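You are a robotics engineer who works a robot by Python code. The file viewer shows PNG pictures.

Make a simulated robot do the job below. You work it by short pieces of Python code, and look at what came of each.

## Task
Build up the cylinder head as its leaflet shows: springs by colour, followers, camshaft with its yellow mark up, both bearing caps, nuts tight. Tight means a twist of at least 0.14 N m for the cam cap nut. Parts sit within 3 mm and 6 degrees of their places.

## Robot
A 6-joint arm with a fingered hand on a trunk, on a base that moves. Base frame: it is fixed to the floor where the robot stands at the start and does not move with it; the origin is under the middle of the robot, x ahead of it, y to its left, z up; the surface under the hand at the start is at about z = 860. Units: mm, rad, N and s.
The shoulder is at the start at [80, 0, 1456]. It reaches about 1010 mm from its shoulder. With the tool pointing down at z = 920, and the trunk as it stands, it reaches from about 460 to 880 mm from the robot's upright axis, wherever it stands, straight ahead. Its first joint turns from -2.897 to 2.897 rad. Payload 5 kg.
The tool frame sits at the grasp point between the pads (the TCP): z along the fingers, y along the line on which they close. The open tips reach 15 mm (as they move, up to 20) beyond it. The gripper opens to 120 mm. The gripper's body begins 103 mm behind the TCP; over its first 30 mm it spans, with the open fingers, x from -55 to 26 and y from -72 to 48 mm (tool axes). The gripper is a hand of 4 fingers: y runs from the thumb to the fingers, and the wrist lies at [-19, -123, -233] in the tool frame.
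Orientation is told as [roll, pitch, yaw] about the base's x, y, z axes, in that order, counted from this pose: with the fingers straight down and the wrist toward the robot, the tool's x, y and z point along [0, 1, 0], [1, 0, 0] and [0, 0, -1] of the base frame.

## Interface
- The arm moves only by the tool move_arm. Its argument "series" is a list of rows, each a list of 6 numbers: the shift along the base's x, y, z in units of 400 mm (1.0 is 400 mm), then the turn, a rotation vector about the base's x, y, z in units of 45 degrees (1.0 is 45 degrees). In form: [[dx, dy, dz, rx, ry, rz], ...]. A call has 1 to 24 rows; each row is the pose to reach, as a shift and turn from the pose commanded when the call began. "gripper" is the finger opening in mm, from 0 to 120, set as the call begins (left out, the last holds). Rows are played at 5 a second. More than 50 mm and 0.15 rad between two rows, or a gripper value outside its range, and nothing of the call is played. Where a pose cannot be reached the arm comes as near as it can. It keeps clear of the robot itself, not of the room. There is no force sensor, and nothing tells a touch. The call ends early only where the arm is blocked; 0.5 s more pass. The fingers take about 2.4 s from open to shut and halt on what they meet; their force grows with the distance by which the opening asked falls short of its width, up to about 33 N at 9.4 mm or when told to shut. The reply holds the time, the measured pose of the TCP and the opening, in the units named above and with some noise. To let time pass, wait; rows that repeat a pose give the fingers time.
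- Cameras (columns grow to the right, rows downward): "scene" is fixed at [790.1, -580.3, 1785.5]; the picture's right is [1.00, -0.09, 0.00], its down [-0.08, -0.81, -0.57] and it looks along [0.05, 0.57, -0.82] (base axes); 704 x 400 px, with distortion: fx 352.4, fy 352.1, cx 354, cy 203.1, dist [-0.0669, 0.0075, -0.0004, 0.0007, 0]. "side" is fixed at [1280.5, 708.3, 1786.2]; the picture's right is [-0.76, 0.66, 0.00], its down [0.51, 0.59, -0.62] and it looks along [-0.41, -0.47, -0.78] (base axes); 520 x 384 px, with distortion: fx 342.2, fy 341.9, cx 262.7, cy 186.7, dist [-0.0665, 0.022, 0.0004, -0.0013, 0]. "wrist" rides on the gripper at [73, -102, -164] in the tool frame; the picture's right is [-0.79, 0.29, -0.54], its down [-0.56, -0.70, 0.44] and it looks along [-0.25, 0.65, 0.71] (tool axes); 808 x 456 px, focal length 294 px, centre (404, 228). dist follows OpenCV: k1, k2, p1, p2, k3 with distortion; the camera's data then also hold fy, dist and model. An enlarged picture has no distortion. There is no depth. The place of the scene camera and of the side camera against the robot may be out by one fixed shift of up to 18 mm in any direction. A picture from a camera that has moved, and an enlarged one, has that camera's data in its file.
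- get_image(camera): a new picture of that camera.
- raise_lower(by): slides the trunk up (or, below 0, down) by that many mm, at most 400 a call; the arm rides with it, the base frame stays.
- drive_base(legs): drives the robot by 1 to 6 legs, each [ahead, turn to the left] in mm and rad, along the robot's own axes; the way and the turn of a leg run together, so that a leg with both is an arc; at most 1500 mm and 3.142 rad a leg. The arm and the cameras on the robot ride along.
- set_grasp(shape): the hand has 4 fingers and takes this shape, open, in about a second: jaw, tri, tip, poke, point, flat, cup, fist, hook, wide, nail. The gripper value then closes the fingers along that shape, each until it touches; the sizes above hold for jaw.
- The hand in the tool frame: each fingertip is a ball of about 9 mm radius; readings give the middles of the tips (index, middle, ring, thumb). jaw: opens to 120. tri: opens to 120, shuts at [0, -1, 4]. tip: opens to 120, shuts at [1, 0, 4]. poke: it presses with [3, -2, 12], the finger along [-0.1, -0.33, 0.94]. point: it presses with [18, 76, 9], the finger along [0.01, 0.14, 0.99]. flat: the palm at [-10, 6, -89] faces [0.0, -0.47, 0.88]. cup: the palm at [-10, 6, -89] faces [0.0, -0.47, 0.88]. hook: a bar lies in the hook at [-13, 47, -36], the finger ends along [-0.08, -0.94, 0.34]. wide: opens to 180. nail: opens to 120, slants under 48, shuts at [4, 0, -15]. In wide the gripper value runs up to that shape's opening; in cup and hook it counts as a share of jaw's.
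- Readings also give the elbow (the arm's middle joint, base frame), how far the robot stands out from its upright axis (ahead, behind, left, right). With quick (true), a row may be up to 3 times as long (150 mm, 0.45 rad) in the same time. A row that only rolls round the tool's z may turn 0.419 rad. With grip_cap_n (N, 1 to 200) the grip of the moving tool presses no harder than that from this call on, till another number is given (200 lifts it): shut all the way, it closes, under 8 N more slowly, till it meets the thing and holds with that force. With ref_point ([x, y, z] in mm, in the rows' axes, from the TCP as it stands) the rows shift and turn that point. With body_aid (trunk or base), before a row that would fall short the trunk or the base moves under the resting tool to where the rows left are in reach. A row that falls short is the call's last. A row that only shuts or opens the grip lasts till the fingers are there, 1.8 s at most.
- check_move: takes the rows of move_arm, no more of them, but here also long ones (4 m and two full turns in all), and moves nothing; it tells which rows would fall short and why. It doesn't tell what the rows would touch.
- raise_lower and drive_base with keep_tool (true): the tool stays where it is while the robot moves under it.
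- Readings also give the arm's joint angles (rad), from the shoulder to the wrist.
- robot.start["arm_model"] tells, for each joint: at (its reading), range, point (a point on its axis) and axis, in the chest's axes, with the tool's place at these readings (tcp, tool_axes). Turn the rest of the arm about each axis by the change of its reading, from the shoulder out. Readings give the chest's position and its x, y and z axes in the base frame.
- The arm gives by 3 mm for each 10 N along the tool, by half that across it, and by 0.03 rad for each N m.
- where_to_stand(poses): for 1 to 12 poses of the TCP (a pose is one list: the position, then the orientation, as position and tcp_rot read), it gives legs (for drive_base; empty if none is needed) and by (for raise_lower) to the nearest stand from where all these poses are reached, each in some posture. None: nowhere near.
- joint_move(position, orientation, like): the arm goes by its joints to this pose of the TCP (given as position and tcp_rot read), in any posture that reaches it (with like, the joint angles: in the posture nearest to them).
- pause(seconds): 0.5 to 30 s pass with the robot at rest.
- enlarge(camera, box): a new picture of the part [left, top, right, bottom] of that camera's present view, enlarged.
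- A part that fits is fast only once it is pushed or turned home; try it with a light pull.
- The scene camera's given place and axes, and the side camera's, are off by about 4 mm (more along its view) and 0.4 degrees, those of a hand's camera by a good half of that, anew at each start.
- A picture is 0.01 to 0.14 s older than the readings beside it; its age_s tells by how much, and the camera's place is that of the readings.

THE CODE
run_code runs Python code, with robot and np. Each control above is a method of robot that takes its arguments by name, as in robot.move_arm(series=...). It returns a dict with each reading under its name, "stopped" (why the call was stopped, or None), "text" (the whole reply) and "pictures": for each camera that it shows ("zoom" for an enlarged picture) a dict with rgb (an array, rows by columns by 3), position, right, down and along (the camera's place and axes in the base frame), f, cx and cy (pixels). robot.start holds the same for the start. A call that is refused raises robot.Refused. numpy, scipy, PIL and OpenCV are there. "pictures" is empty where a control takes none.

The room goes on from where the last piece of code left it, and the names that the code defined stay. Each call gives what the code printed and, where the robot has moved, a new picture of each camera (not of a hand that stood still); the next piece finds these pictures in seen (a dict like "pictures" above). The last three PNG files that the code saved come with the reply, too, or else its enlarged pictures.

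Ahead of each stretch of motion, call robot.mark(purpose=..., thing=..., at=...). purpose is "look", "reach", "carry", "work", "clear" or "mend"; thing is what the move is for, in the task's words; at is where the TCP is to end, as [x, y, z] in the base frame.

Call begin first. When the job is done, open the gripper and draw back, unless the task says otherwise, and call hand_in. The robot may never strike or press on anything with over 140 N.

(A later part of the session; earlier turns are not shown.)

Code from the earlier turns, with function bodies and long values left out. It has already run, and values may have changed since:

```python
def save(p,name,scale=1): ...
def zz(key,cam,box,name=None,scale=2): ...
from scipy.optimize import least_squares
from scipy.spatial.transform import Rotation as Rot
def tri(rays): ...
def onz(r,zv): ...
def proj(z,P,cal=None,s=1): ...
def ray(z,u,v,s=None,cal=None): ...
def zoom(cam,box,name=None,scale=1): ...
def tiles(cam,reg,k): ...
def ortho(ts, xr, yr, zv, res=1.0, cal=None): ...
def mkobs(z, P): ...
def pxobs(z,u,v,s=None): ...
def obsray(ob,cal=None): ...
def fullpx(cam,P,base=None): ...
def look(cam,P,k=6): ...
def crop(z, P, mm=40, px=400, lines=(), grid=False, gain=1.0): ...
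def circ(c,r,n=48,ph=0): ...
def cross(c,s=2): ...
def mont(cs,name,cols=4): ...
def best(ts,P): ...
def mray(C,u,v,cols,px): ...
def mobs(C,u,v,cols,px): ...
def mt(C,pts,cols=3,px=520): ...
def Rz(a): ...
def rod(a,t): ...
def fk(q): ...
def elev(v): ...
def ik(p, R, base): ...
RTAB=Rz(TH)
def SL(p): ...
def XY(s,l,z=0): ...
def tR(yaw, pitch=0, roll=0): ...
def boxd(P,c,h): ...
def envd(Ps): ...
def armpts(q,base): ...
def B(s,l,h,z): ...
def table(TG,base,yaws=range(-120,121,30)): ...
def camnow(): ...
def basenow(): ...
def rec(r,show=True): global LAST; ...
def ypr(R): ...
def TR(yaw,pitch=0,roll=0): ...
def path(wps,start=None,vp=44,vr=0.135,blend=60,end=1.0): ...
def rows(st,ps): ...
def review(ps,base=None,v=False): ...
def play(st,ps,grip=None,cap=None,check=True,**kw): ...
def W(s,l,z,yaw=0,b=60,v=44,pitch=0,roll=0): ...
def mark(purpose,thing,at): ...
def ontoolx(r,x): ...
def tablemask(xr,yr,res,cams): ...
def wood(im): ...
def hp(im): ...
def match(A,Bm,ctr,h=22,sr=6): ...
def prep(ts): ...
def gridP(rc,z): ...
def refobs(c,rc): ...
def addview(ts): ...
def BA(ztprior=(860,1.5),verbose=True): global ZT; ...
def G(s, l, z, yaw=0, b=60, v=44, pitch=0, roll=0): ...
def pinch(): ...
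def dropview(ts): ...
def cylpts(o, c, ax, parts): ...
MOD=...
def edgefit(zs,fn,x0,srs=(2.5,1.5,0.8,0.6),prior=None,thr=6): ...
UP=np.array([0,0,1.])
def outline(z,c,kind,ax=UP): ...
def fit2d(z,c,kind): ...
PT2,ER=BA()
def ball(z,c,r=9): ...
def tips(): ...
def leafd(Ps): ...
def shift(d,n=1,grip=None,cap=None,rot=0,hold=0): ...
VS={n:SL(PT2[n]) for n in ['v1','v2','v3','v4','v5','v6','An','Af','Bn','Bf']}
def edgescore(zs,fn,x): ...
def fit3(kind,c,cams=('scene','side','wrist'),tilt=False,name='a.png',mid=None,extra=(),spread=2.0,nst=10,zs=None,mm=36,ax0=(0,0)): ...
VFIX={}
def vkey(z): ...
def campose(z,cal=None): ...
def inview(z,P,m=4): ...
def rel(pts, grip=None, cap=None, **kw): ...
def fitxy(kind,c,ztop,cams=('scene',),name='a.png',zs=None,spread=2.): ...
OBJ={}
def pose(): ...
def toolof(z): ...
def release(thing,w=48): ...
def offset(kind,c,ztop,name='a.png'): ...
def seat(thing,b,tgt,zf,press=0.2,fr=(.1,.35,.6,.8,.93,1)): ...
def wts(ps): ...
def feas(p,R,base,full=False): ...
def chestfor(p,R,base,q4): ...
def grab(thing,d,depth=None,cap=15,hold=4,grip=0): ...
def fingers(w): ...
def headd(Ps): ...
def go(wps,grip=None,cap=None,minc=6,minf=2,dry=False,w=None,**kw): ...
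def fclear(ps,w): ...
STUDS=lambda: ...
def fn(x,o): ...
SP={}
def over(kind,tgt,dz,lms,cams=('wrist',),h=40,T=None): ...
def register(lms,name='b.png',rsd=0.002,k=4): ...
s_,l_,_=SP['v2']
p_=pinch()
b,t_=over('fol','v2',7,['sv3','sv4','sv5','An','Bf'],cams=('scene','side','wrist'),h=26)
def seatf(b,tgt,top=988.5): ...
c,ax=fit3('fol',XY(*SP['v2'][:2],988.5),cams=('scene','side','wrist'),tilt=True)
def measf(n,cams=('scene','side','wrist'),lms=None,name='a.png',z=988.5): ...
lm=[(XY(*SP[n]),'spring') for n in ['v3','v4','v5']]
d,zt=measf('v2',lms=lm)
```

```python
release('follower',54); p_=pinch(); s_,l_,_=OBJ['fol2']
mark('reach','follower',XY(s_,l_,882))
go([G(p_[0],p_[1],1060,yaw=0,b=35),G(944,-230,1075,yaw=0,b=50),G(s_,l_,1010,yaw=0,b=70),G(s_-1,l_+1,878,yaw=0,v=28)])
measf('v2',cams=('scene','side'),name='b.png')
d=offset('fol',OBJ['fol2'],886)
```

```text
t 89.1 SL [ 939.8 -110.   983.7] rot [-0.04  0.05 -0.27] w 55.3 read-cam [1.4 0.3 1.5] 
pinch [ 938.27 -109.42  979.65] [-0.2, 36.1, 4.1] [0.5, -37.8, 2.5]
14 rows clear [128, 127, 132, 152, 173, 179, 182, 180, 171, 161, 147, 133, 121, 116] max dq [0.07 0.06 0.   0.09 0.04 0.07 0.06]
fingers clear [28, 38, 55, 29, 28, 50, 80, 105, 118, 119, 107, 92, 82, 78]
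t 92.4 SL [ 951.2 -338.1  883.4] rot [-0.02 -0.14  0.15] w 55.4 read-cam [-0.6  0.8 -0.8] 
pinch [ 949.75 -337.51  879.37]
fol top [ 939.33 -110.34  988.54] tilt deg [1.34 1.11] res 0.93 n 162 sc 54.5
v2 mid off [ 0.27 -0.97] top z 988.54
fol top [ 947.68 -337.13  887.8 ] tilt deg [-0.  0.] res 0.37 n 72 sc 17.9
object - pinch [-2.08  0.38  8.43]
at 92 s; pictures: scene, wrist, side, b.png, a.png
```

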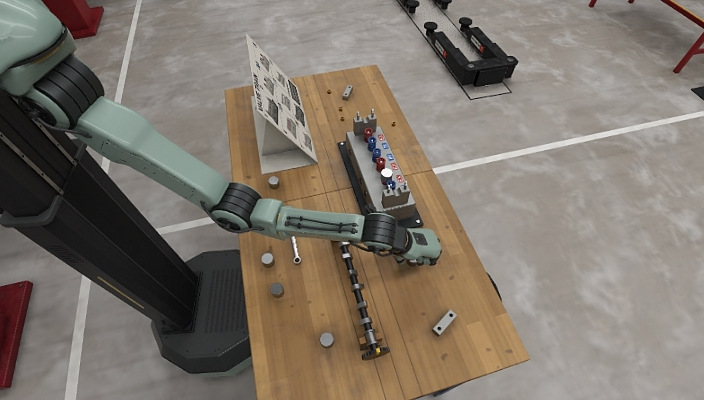

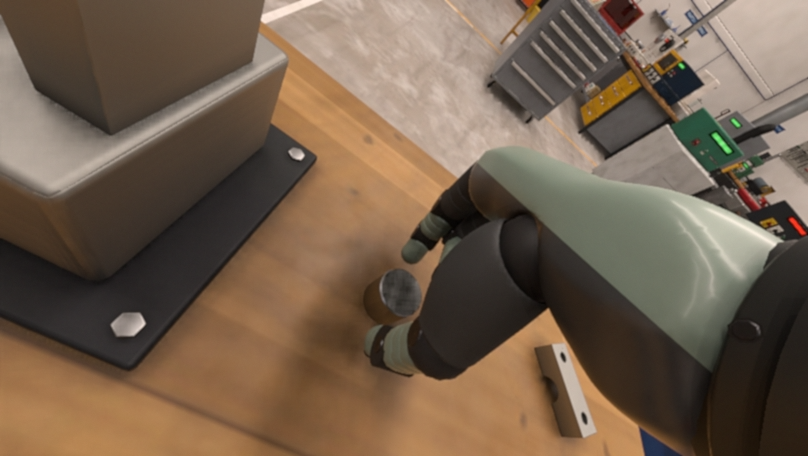

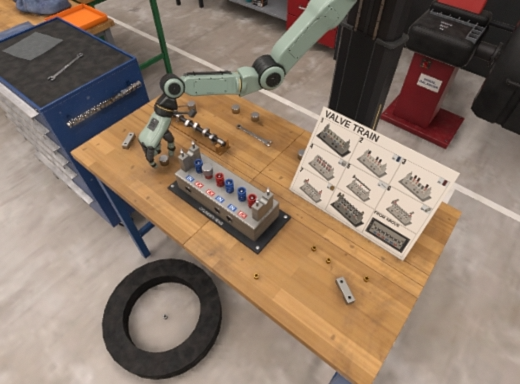

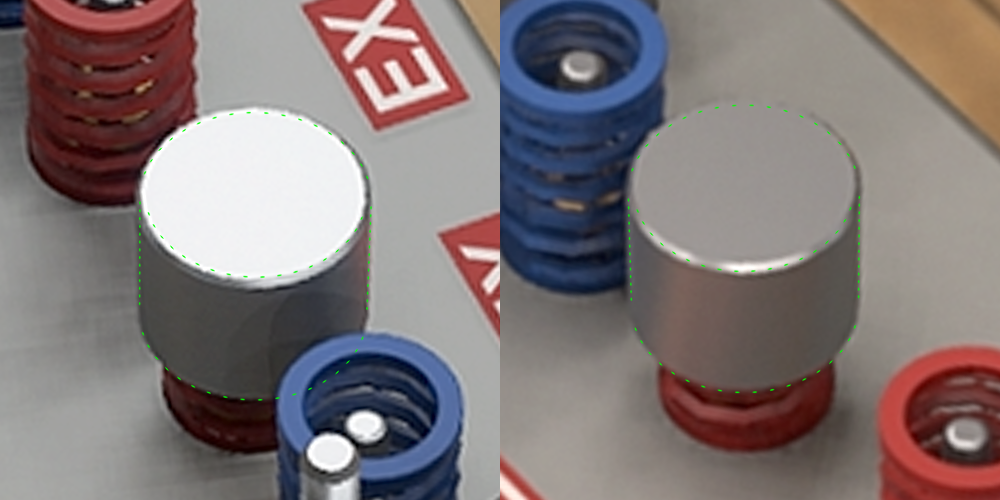

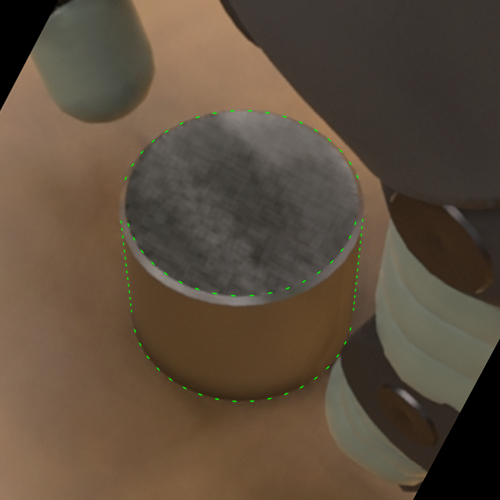

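```python
MOD['fol']=[('c',16.65,-0.9,'far'),('c',15.85,0,'near'),('s',16.65,-2,-24),('c',16.65,-26,'near')]
def seatf(b,tgt,top=988.5):
    d=(0.6*SP[tgt][:2]+0.4*VS[tgt][:2])-b[:2]; e=VS[tgt][:2]-b[:2]; h=b[2]+26-top; g=b[2]-985; mark('carry','follower',pose()[0]+RTAB@np.array([e[0],e[1],-h]))
    return rel([(*(d+(e-d)*k),-z) for k,z in ((0,g*.3),(0,g*.75),(0,g+4),(.5,g+11),(1,h-4),(1,h))])
d=offset('fol',OBJ['fol2'],886,name=None)
grab('follower',d,depth=7.5)
s_,l_,_=SP['v3']; p_=pinch()
mark('carry','follower',XY(s_,l_,985))
go([G(p_[0],p_[1],1040,b=70),G(944,-230,1085,b=50),G(s_-1,-110,1075,b=40),G(s_-1,l_+1,1040,b=25),G(s_-1,l_+1,1009,v=15)])
b,t_=over('fol','v3',7,['sv4','sv5','sv6','An','Bf'],cams=('scene','side','wrist'),h=26)
```

```text
fol top [ 948.45 -337.67  886.53] tilt deg [-0.  0.] res 0.31 n 75 sc 18.0
object - pinch [-1.31 -0.16  7.16]
t 93.8 SL [ 947.6 -336.5  881.6] rot [-0.12 -0.08  0.16] w 29.2 read-cam [ 0.9 -1.1  0.6] 
pinch [ 946.11 -335.93  877.65] [0.7, 23.5, 5.1] [0.2, -25.4, 4.4]
14 rows clear [121, 138, 162, 182, 190, 188, 183, 163, 141, 120, 107, 103, 104, 104] max dq [0.07 0.04 0.   0.09 0.05 0.1  0.06]
fingers clear [83, 97, 119, 120, 105, 74, 47, 37, 50, 76, 84, 79, 65, 54]
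t 97.0 SL [ 941.7  -60.9 1013.1] rot [ 0.42 -0.09 -0.01] w 26.7 read-cam [0.5 0.7 0.1] 
pinch [ 940.19  -60.27 1009.08]
view fix SL [ 0.33 -0.13  1.63] deg [ 0.11  0.08 -0.01] res [0.21 0.18 0.11 0.05 0.27]
fol top [ 942.9   -60.25 1016.93] tilt deg [ 2.34 -0.59] res 0.60 n 192 sc 61.4
bottom [941.84 -59.99 990.96] target [938.77 -58.89 985.  ] top-pinch [ 2.65 -0.16  6.51]
at 97 s; pictures: scene, wrist, side, b.png, a.png
```

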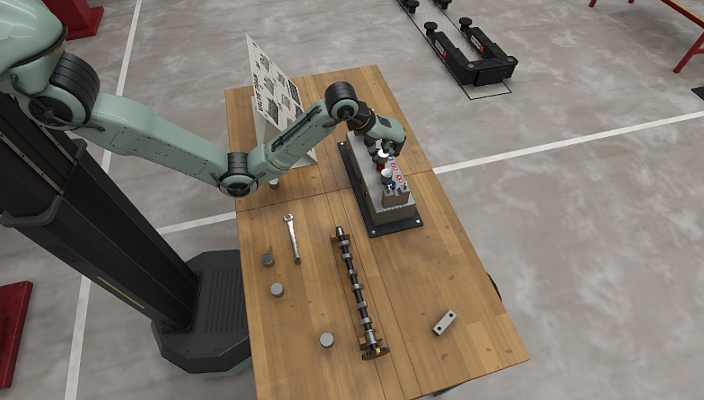

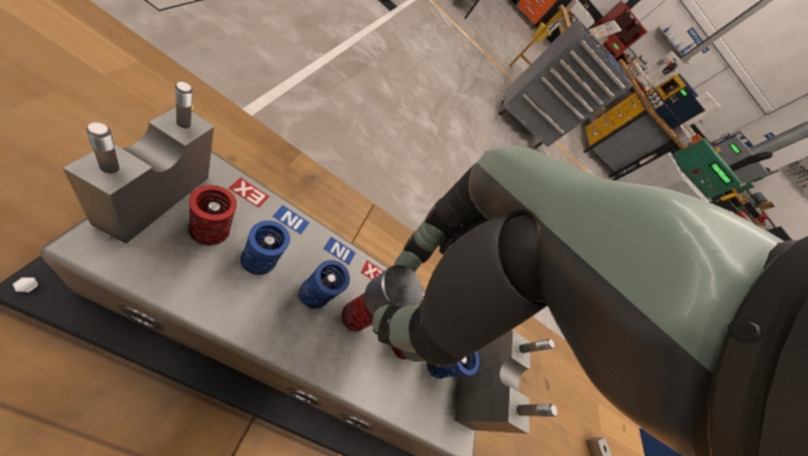

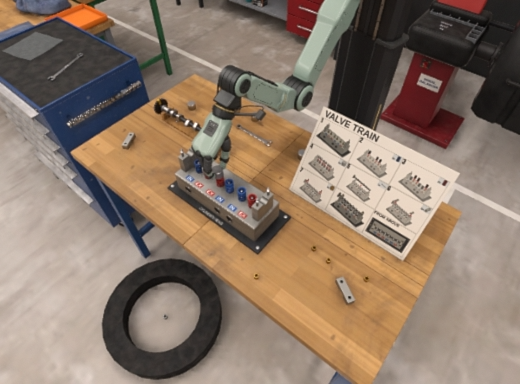

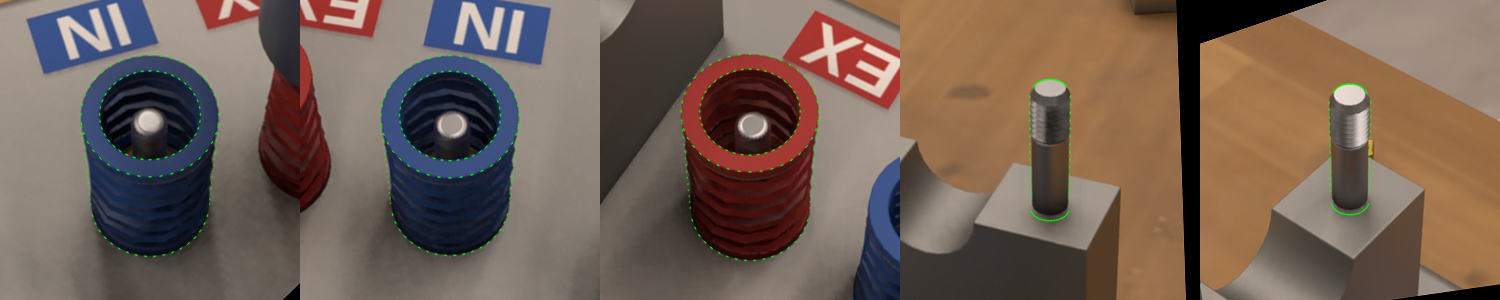

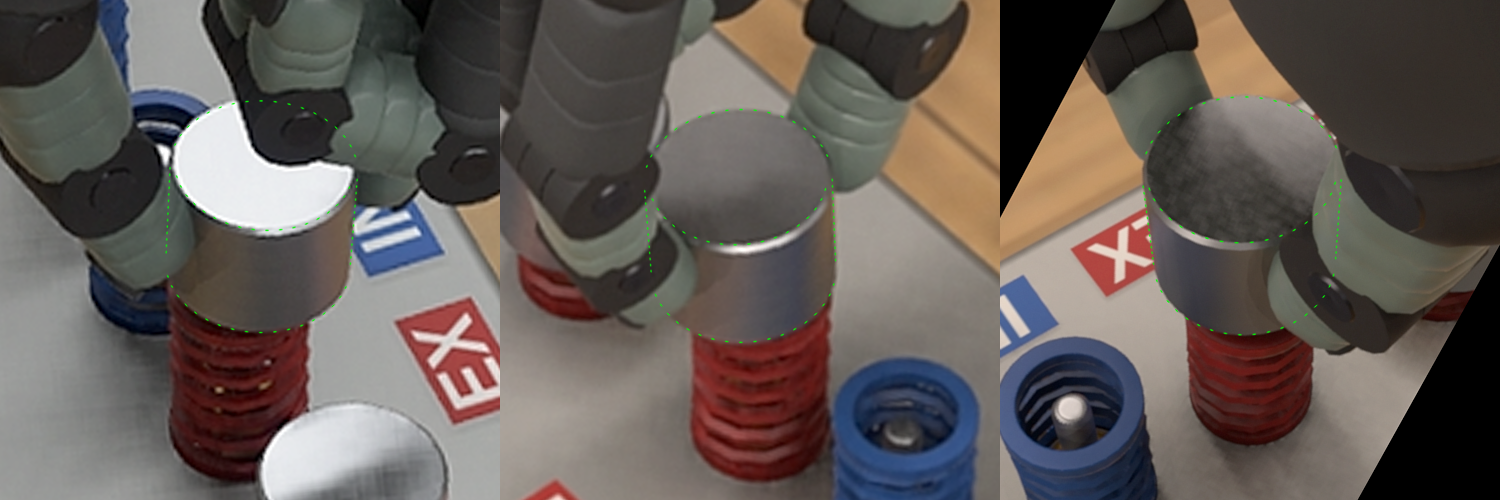

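```python
def seatf(b,t_,tgt,top=988.7):
    d=(0.6*SP[tgt][:2]+0.4*VS[tgt][:2])-b[:2]; e=VS[tgt][:2]-(b[:2]*.4+t_[:2]*.6); h=t_[2]-top; g=b[2]-985; mark('carry','follower',pose()[0]+RTAB@np.array([e[0],e[1],-h]))
    return rel([(*(d+(e-d)*k),-z) for k,z in ((0,g*.3),(0,g*.75),(0,g+4),(.5,g+11),(1,h-4),(1,h))])
seatf(b,t_,'v3')
d,zt=measf('v3',lms=[(XY(*SP[n]),'spring') for n in ['v4','v5','v6']])
```

```text
t 98.6 SL [936.2 -59.8 986. ] rot [ 0.28 -0.    0.15] w 26.9 read-cam [-0.3  0.6 -0.5] 
pinch [934.7  -59.24 982.02] [1.2, 21.4, 5.0] [1.5, -22.8, 2.8]
view fix SL [ 1.24 -0.92  0.36] deg [-0.01  0.01  0.04] res [0.08 0.1  0.05]
fol top [938.14 -60.11 989.47] tilt deg [ 1.58 -0.44] res 0.54 n 204 sc 62.0
v3 mid off [-0.76 -0.35] top z 989.47
at 99 s; pictures: scene, wrist, side, a.png
```

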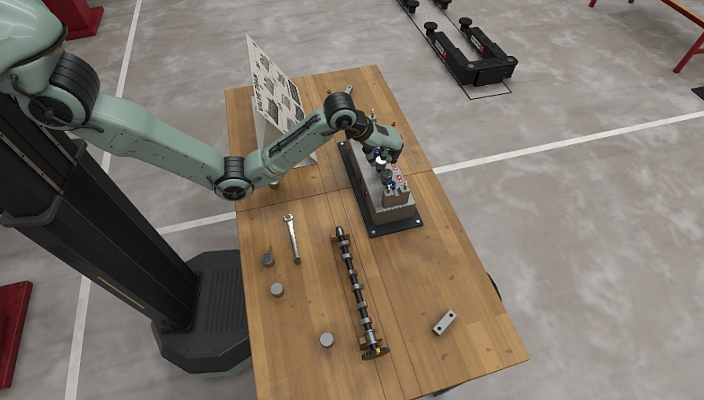

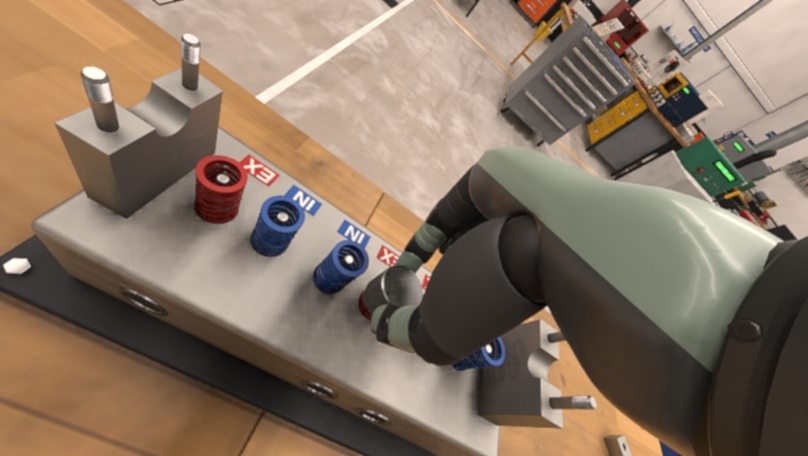

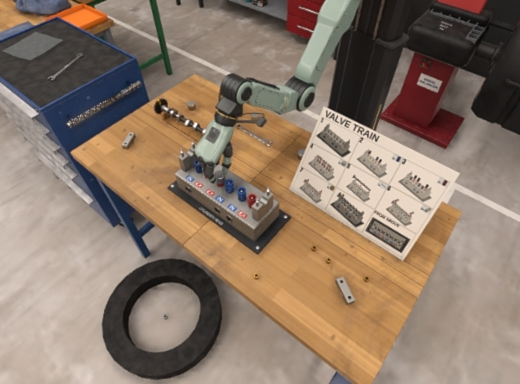

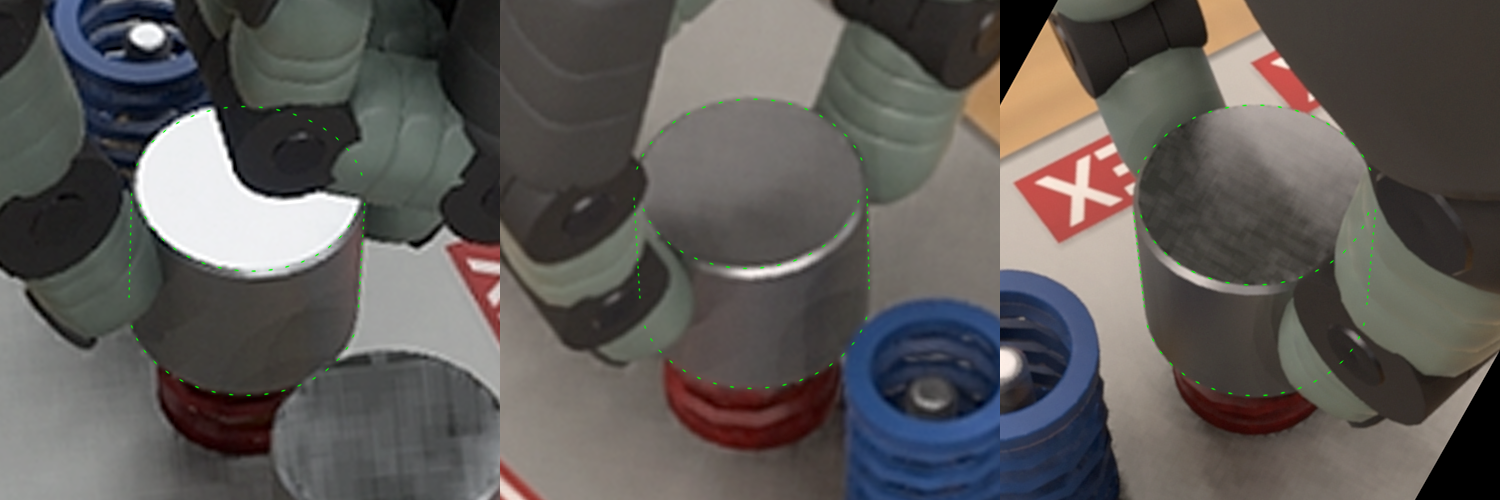

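```python
release('follower',54); p_=pinch(); s_,l_,_=OBJ['fol5']
mark('reach','follower',XY(s_,l_,882))
go([G(p_[0],p_[1],1035,b=35),G(830,-160,1050,yaw=-8,roll=-8,b=100),G(s_,l_,985,yaw=-20,roll=-25,b=70),G(s_-1,l_+1,878,yaw=-20,roll=-25,v=28)],minc=35)
measf('v3',cams=('scene','side'),name='b.png')
d=offset('fol',OBJ['fol5'],886)
```

```text
t 100.0 SL [936.3 -59.9 985.9] rot [ 0.27 -0.03  0.15] w 54.4 read-cam [-0.4  0.6 -0.6] 
pinch [934.78 -59.25 981.87] [0.5, 36.6, 3.7] [0.2, -37.1, 3.3]
18 rows clear [105, 107, 116, 116, 107, 99, 94, 91, 90, 90, 92, 96, 99, 97, 93, 89, 86, 85] max dq [0.08 0.04 0.   0.11 0.05 0.08 0.06]
fingers clear [40, 71, 65, 51, 34, 41, 69, 99, 134, 169, 207, 245, 279, 295, 294, 285, 278, 275]
t 104.2 SL [ 667.1 -491.5  882.4] rot [-20.13  -0.18 -24.96] w 54.9 read-cam [ 0.1  1.6 -0.9] 
pinch [ 665.27 -492.1   878.51]
fol top [938.29 -59.58 988.55] tilt deg [1.06 1.09] res 0.72 n 159 sc 53.0
v3 mid off [-0.49 -0.16] top z 988.55
fol top [ 665.84 -491.46  886.96] tilt deg [-0.  0.] res 0.34 n 87 sc 22.9
object - pinch [0.57 0.64 8.46]
at 104 s; pictures: scene, wrist, side, b.png, a.png
```

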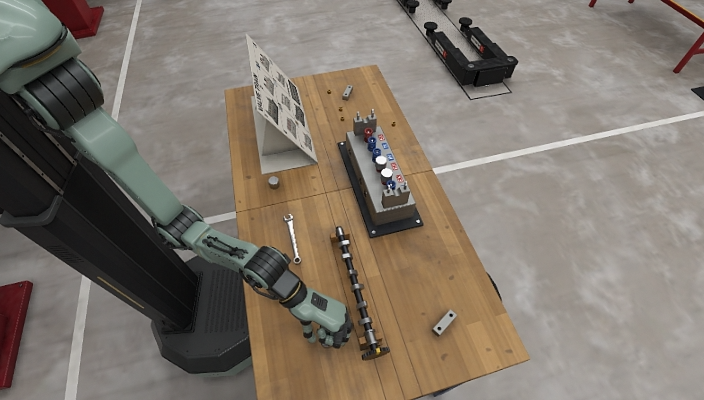

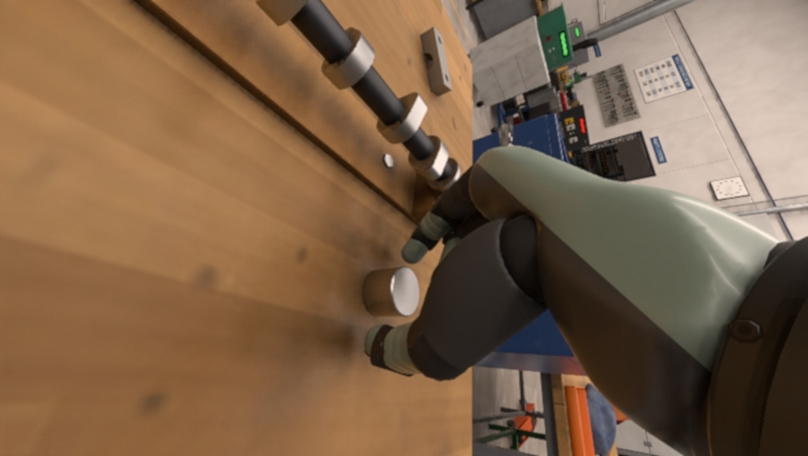

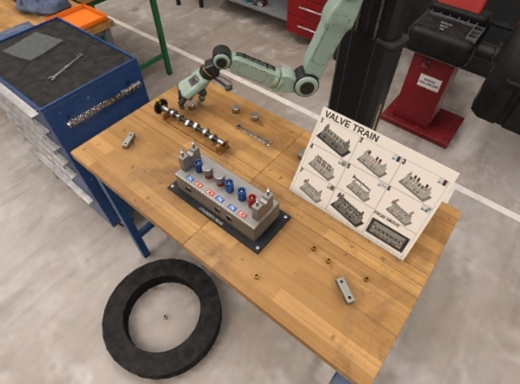

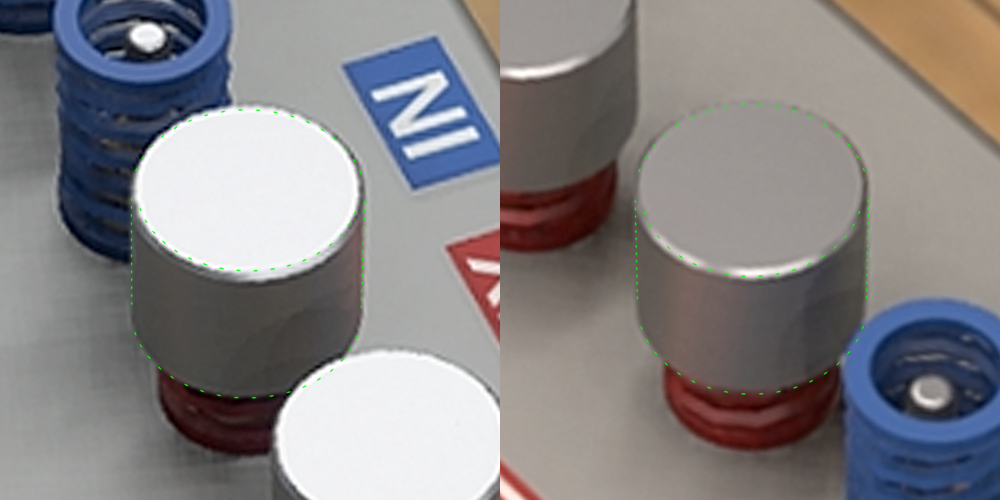

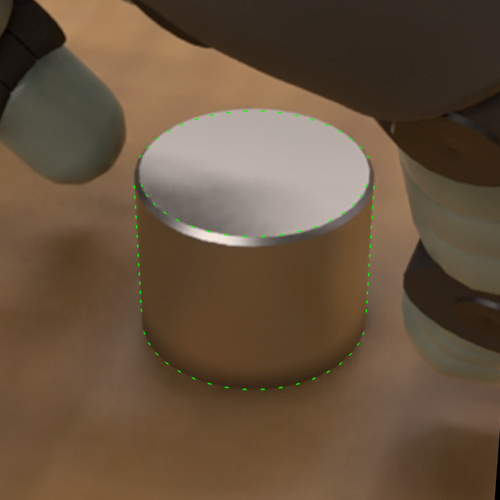

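```python
grab('follower',d,depth=8)
s_,l_,_=SP['v1']; p_=pinch()
mark('carry','follower',XY(s_,l_,985))
go([G(p_[0],p_[1],985,yaw=-20,roll=-25,b=70),G(850,-170,1060,yaw=0,roll=-25,b=70),G(s_-1,l_+2,1045,roll=-25,b=25),G(s_-1,l_+1,1008,roll=-25,v=15)],minc=30)
b,t_=over('fol','v1',8,['sv4','sv5','sv6','An'],cams=('scene','side','wrist'),h=26)
```

```text
t 107.0 SL [ 667.  -489.   881.5] rot [-20.15  -0.11 -25.03] w 29.0 read-cam [ 1.5 -1.5  0.5] 
pinch [ 665.19 -489.6   877.66] [0.6, 22.3, 4.6] [0.3, -23.3, 2.9]
17 rows clear [86, 90, 96, 99, 94, 91, 88, 87, 88, 92, 99, 110, 104, 98, 97, 97, 97] max dq [0.09 0.06 0.   0.13 0.03 0.12 0.05]
fingers clear [277, 287, 296, 276, 240, 202, 165, 130, 94, 66, 45, 24, 25, 27, 27, 23, 20]
t 110.9 SL [ 937.6 -148.5 1010.9] rot [ -0.21  -0.01 -25.21] w 28.5 read-cam [2.7 0.3 0.1] 
pinch [ 936.11 -149.68 1007.02]
view fix SL [ 2.23 -0.82  0.96] deg [-0.01 -0.02  0.03] res [0.07 0.06]
fol top [ 939.77 -149.99 1016.03] tilt deg [0.87 1.25] res 0.51 n 189 sc 58.4
bottom [ 939.37 -150.56  990.04] target [ 939.52 -149.8   985.  ] top-pinch [1.32 0.48 7.98]
at 111 s; pictures: scene, wrist, side, b.png, a.png
```

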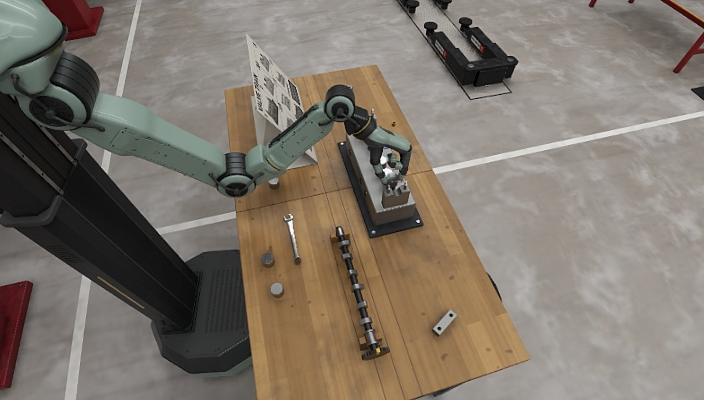

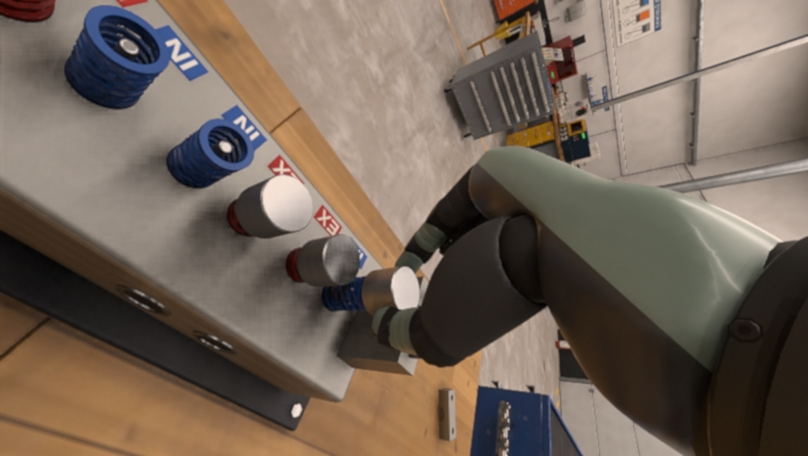

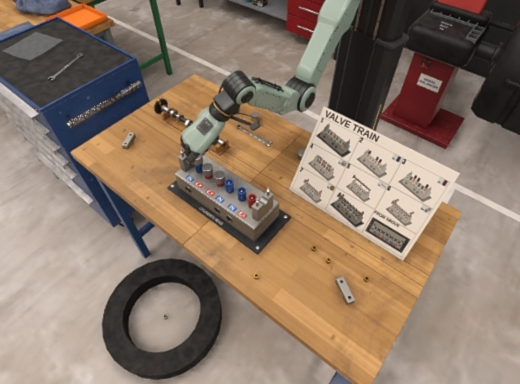

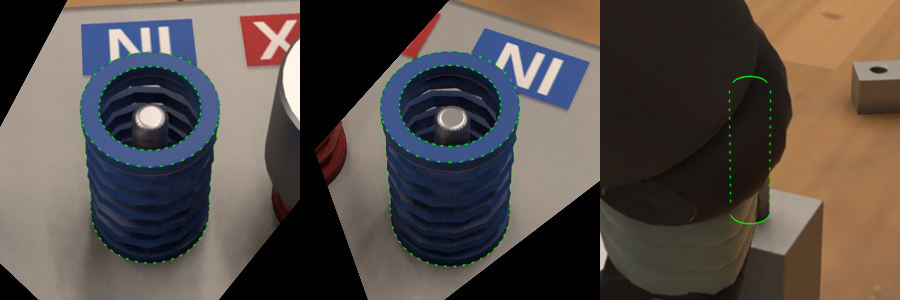

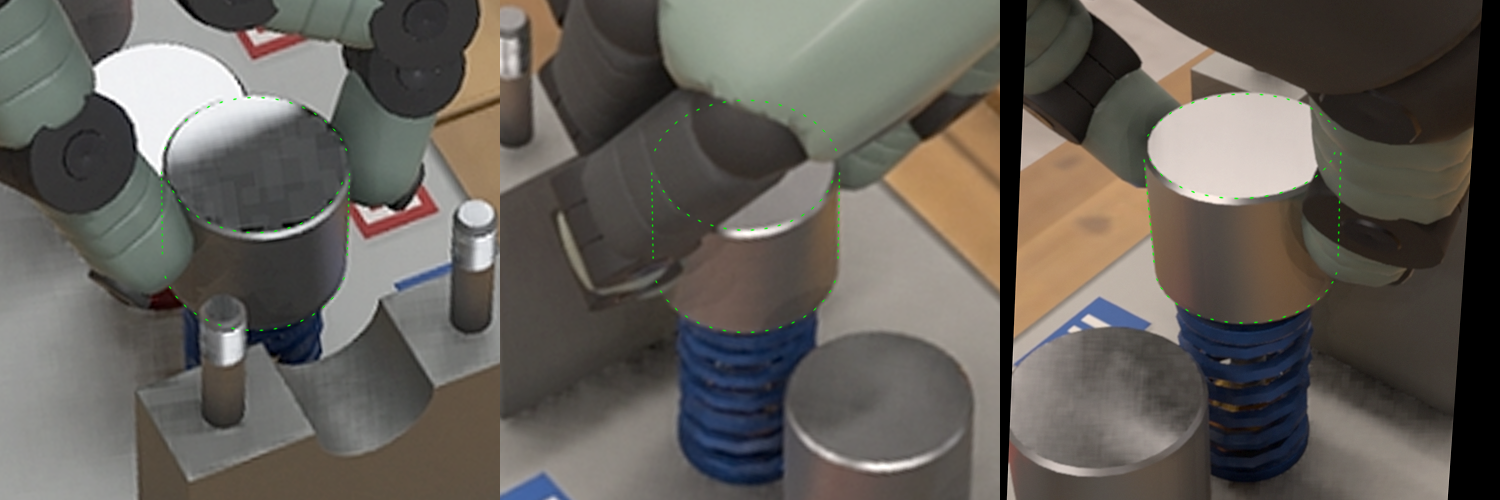

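```python
seatf(b,t_,'v1')
d,zt=measf('v1',lms=[(XY(*SP[n]),'spring') for n in ['v4','v5']],name='b.png')
assert np.hypot(*d)<1.6 and zt<990.5
release('follower',54); p_=pinch(); s_,l_,_=OBJ['fol4']
mark('reach','follower',XY(s_,l_,882))
go([G(p_[0],p_[1]+3,1035,roll=-25,b=35),G(820,-175,1045,yaw=-5,roll=-15,b=100),G(s_,l_,975,yaw=-15,b=70),G(s_-1,l_+1,878,yaw=-15,v=28)],minc=35)
measf('v1',cams=('scene','side'),name='b.png')
d=offset('fol',OBJ['fol4'],886)
```

```text
t 112.4 SL [ 938.5 -147.4  984.7] rot [ -0.16  -0.02 -25.23] w 28.5 read-cam [2.1 0.2 0.2] 
pinch [ 937.04 -148.56  980.78] [0.6, 22.3, 4.6] [0.3, -23.3, 2.9]
view fix SL [ 1.56 -0.4   0.96] deg [ 0.01 -0.01  0.01] res [0.01]
fol top [ 940.07 -148.56  989.33] tilt deg [1.2  3.69] res 0.85 n 156 sc 46.8
v1 mid off [1.14 0.28] top z 989.33
t 114.0 SL [ 938.5 -147.2  984.8] rot [ -0.15  -0.05 -25.21] w 53.6 read-cam [2.1 0.3 0.3] 
pinch [ 937.05 -148.37  980.97] [-0.4, 35.5, 5.0] [-1.0, -36.6, 3.2]
16 rows clear [96, 96, 109, 107, 94, 86, 84, 89, 100, 109, 120, 129, 134, 138, 141, 141] max dq [0.14 0.06 0.   0.14 0.1  0.11 0.06]
fingers clear [14, 28, 25, 17, 42, 75, 108, 143, 178, 213, 249, 273, 282, 281, 281, 281]
t 117.7 SL [ 567.4 -328.6  881.2] rot [-14.66   0.01  -0.16] w 53.6 read-cam [2.2 0.9 1.1] 
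pinch [ 566.06 -327.67  877.18]
fol top [ 940.06 -148.73  988.37] tilt deg [1.4  2.57] res 0.62 n 147 sc 47.7
v1 mid off [1.08 0.37] top z 988.37
fol top [ 566.21 -330.02  885.93] tilt deg [-0.  0.] res 0.30 n 74 sc 17.7
object - pinch [ 0.15 -2.34  8.75]
at 118 s; pictures: scene, wrist, side, b.png, a.png
```

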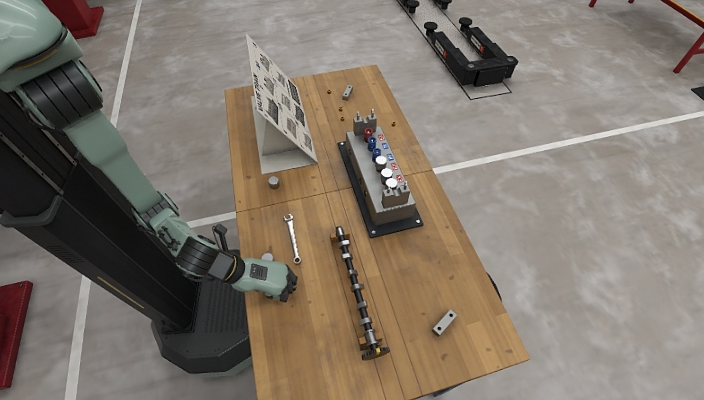

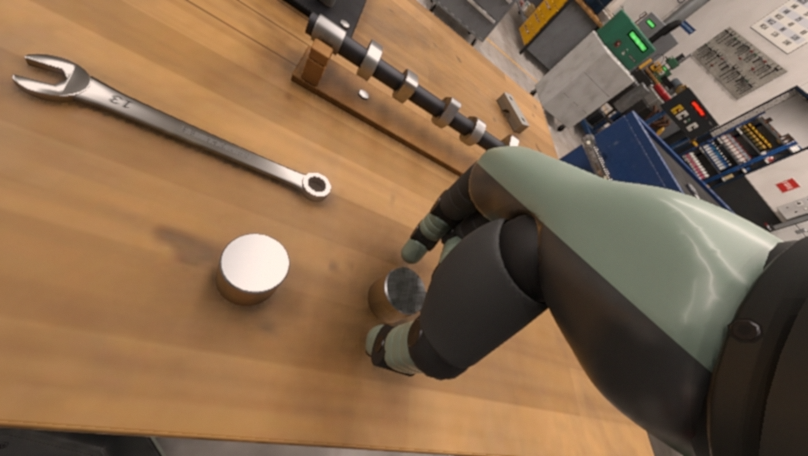

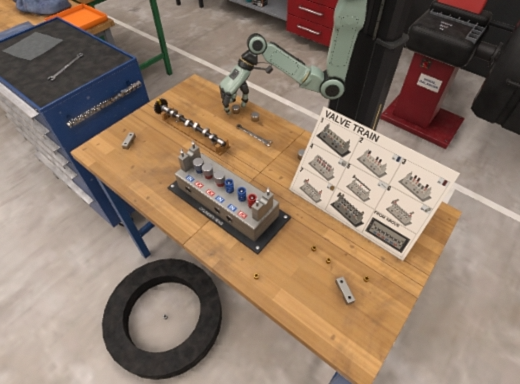

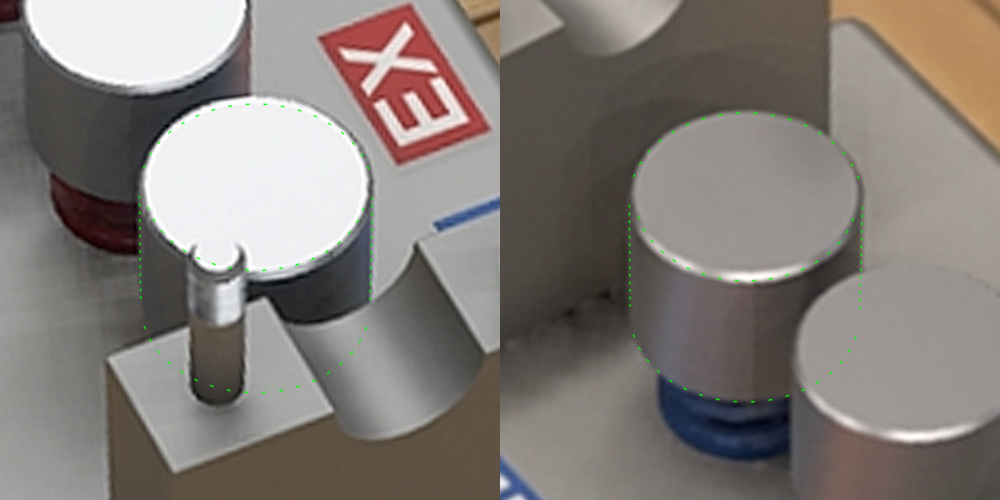

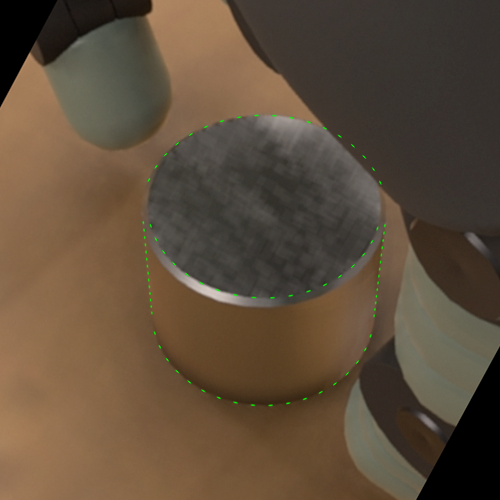

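```python
grab('follower',d,depth=8)
s_,l_,_=SP['v4']; p_=pinch()
mark('carry','follower',XY(s_,l_,985))
go([G(p_[0],p_[1],960,yaw=-15,b=60),G(810,-100,1040,yaw=0,b=90),G(s_-2,l_,1038,yaw=5,b=25),G(s_-2,l_+1,1008,yaw=5,v=15)],minc=25)
b,t_=over('fol','v4',8,['sv5','sv6','Bn','Bf','An','Af'],cams=('scene','side','wrist'),h=26)
```

```text
t 119.2 SL [ 569.1 -331.8  881.8] rot [-14.84  -0.09   0.02] w 27.7 read-cam [1.  0.8 0.1] 
pinch [ 567.79 -330.85  877.84] [1.0, 20.7, 5.2] [0.4, -26.3, 3.3]
17 rows clear [141, 137, 130, 120, 111, 103, 96, 87, 83, 85, 93, 106, 105, 93, 88, 86, 86] max dq [0.12 0.06 0.   0.12 0.05 0.1  0.09]
fingers clear [287, 288, 274, 243, 211, 183, 153, 128, 108, 92, 80, 82, 84, 83, 77, 63, 53]
t 123.1 SL [ 936.9  -19.7 1012.8] rot [ 4.85  0.24 -0.04] w 27.0 read-cam [ 1.1  0.4 -0.7] 
pinch [ 935.33  -19.24 1008.84]
view fix SL [ 2.33 -1.57  0.95] deg [0.21 0.12 0.06] res [0.23 0.19 0.22 0.14 0.14]
fol top [ 936.82  -19.79 1015.93] tilt deg [1.04 0.23] res 0.40 n 189 sc 61.5
bottom [936.35 -19.89 989.94] target [937.96 -19.6  985.  ] top-pinch [-0.55  0.3   6.6 ]
at 123 s; pictures: scene, wrist, side, b.png, a.png
```

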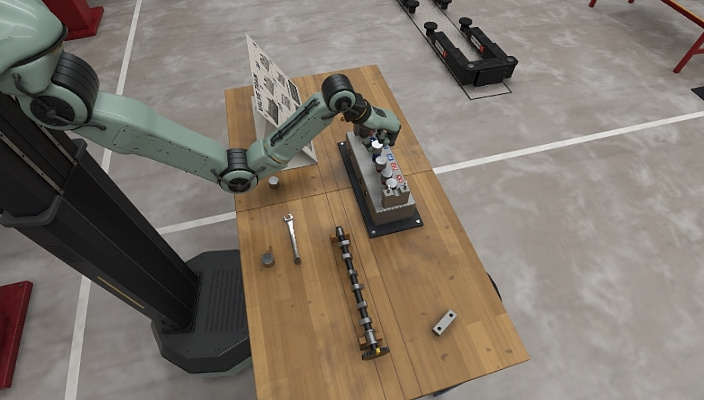

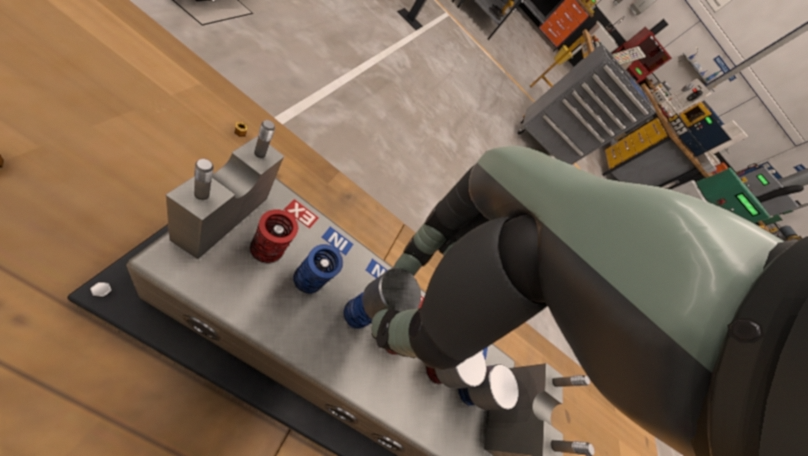

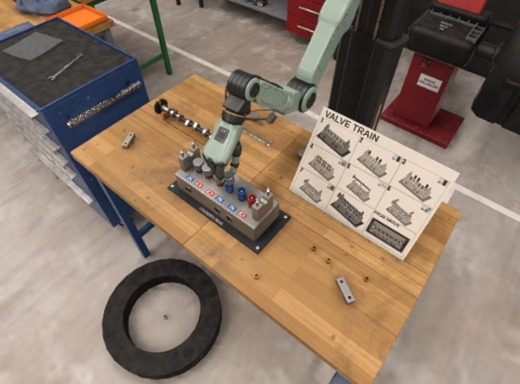

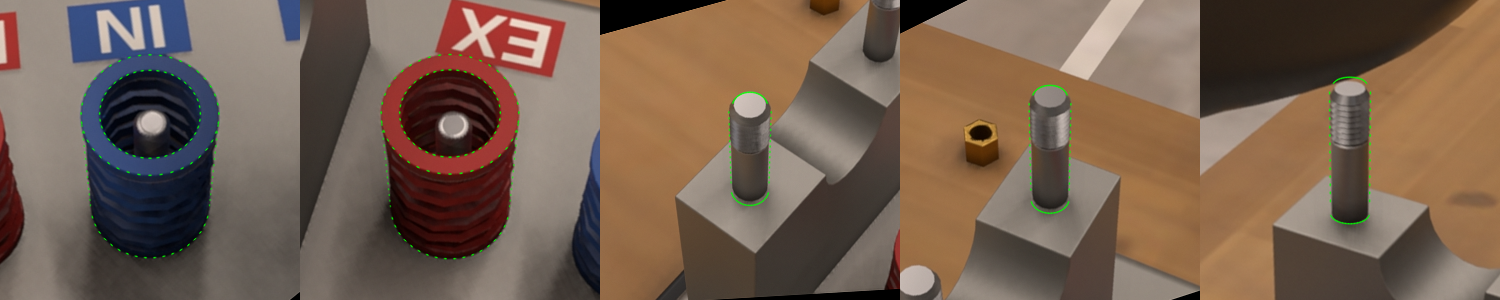

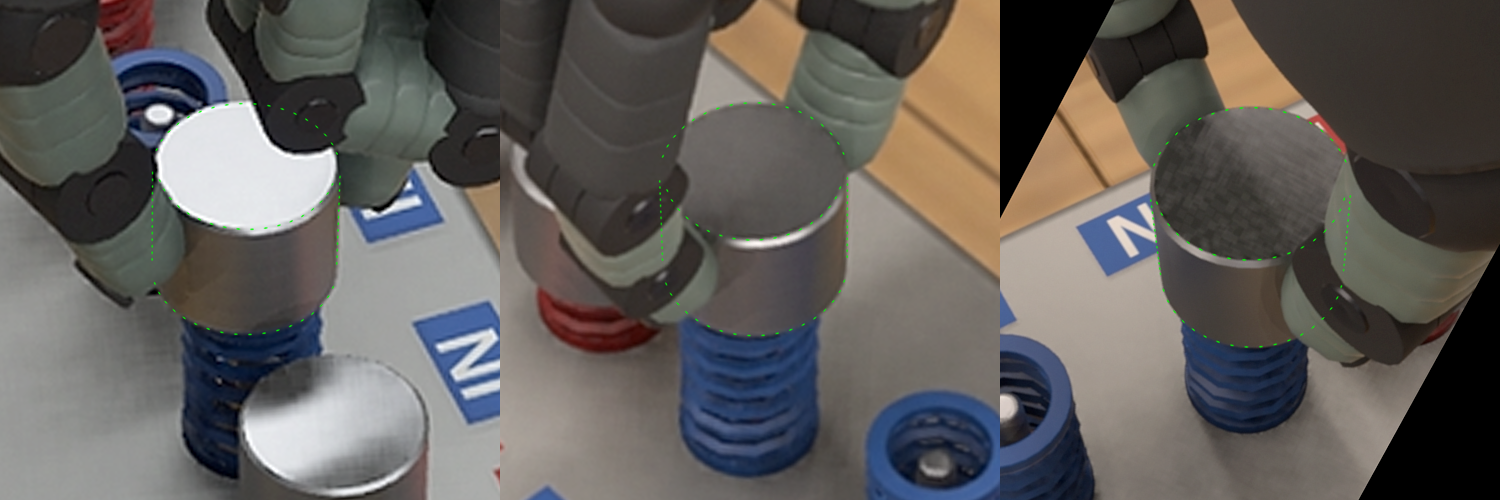

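```python
seatf(b,t_,'v4')
d,zt=measf('v4',lms=[(XY(*SP[n]),'spring') for n in ['v5','v6']]+STUDS()[2:],name='b.png')
assert np.hypot(*d)<1.6 and zt<990.5
release('follower',54); p_=pinch(); s_,l_,_=OBJ['fol3']
mark('reach','follower',XY(s_,l_,882))
go([G(p_[0],p_[1],1030,yaw=5,b=35),G(810,-90,1035,yaw=5,b=100),G(s_+3,l_,965,yaw=10,b=60),G(s_-1,l_+1,878,yaw=10,v=28)],minc=30)
measf('v4',cams=('scene','side'),name='b.png')
d=offset('fol',OBJ['fol3'],886)
```

```text
t 124.5 SL [940.  -18.7 985.6] rot [4.85 0.22 0.12] w 27.0 read-cam [ 1.7 -1.2  0.3] 
pinch [938.4  -18.18 981.57] [1.9, 20.4, 5.0] [0.4, -26.3, 3.3]
view fix SL [ 1.83 -0.69  0.58] deg [-0.09  0.07 -0.01] res [0.13 0.03 0.41 0.49]
fol top [939.24 -18.93 989.12] tilt deg [ 0.58 -0.08] res 0.55 n 184 sc 59.3
v4 mid off [0.46 0.66] top z 989.12
t 126.2 SL [940.  -18.7 985.9] rot [4.84 0.2  0.11] w 54.4 read-cam [ 1.7 -1.2  0.4] 
pinch [938.46 -18.2  981.91] [0.5, 36.4, 4.6] [0.4, -37.3, 3.5]
16 rows clear [86, 88, 101, 106, 93, 84, 83, 89, 99, 108, None, None, 144, 151, 154, 153] max dq [0.32 0.15 0.   0.14 0.15 0.08 0.3 ]
fingers clear [40, 68, 77, 78, 79, 90, 110, 135, 162, 192, 224, 249, 261, 262, 263, 264]
Traceback (most recent call last):
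  File "code70", line 7, in <module>
    go([G(p_[0],p_[1],1030,yaw=5,b=35),G(810,-90,1035,yaw=5,b=100),G(s_+3,l_,965,yaw=10,b=60),G(s_-1,l_+1,878,yaw=10,v=28)],minc=30)
    ~~^^^^^^^^^^^^^^^^^^^^^^^^^^^^^^^^^^^^^^^^^^^^^^^^^^^^^^^^^^^^^^^^^^^^^^^^^^^^^^^^^^^^^^^^^^^^^^^^^^^^^^^^^^^^^^^^^^^^^^^^^^^^^^
  File "code52", line 17, in go
    if any(x is None or x<minc for x in c) or min(f)<minf: raise RuntimeError('clearance')
                                                           ^^^^^^^^^^^^^^^^^^^^^^^^^^^^^^^
RuntimeError: clearance
at 126 s; pictures: scene, wrist, side, b.png
```

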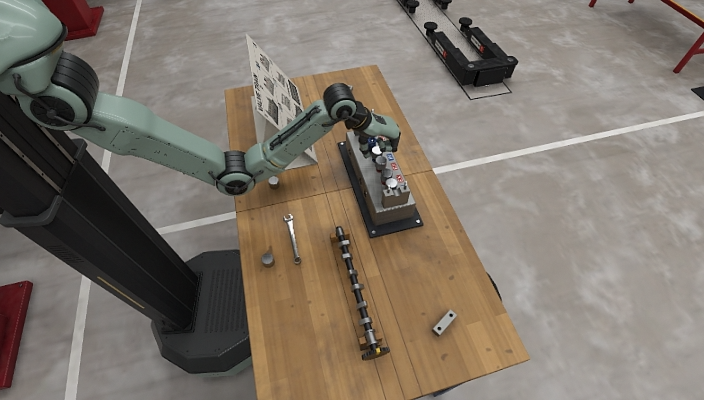

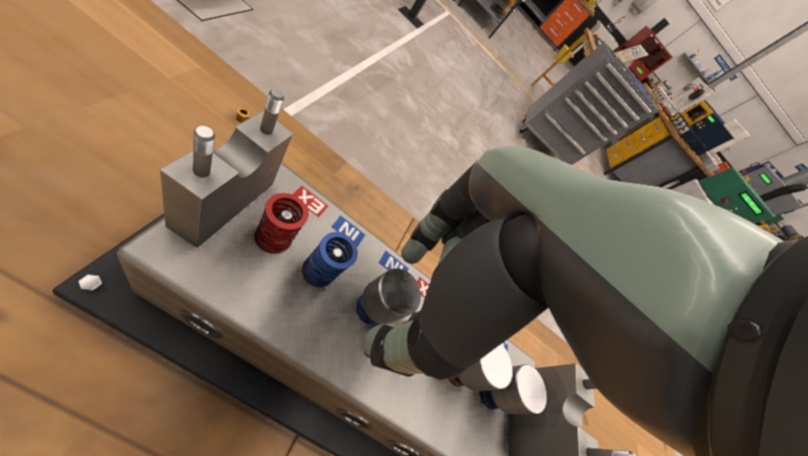

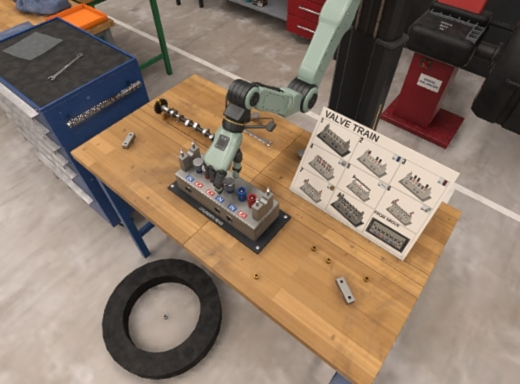

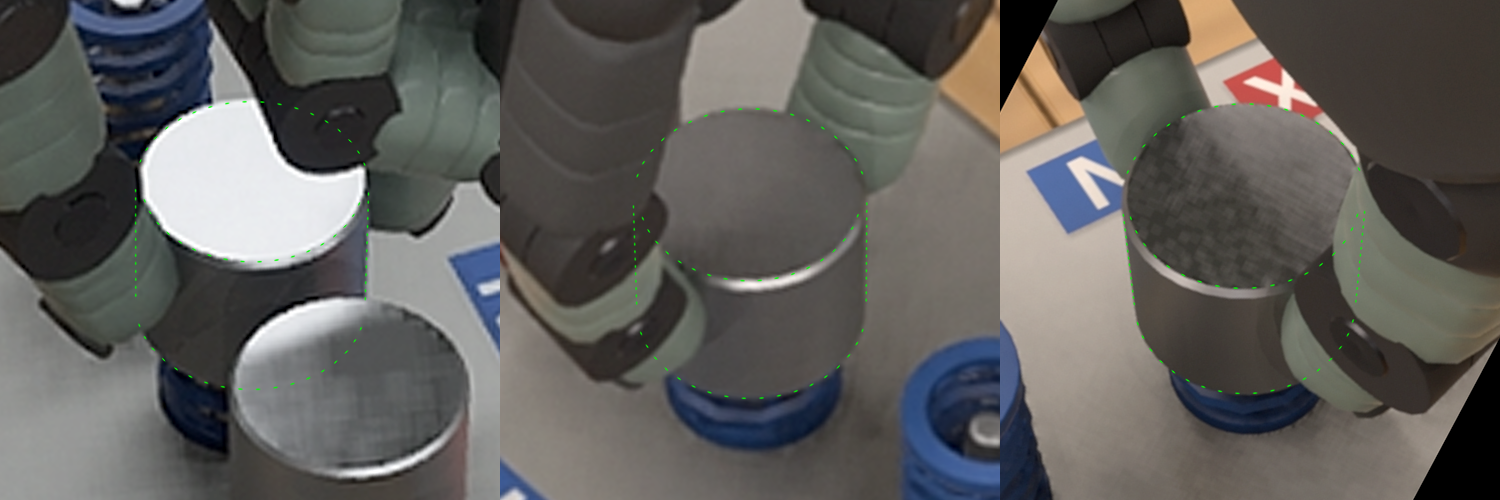

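```python
wp=[G(p_[0],p_[1],1030,yaw=5,b=35),G(830,-90,1025,yaw=5,b=80),G(640,-215,945,yaw=10,b=60),G(s_+2,l_,925,yaw=10,b=25),G(s_-1,l_+1,878,yaw=10,v=22)]
go(wp,minc=30)
measf('v4',cams=('scene','side'),name='b.png')
d=offset('fol',OBJ['fol3'],886)
```

```text
15 rows clear [86, 89, 105, 103, 90, 83, 85, 90, 96, 109, 125, 142, 151, 154, 153] max dq [0.12 0.07 0.   0.13 0.07 0.08 0.1 ]
fingers clear [40, 69, 73, 70, 66, 74, 93, 117, 145, 176, 210, 246, 260, 263, 264]
t 129.6 SL [ 556.7 -235.8  879.9] rot [10.33 -0.17 -0.02] w 54.4 read-cam [ 1.1 -0.4  2.1] 
pinch [ 555.11 -235.43  875.93]
fol top [939.55 -18.65 988.46] tilt deg [1.22 1.49] res 0.65 n 156 sc 51.5
v4 mid off [0.63 0.59] top z 988.46
fol top [ 554.83 -235.89  885.24] tilt deg [-0.  0.] res 0.27 n 68 sc 16.6
object - pinch [-0.29 -0.46  9.31]
at 130 s; pictures: scene, wrist, side, b.png, a.png
```

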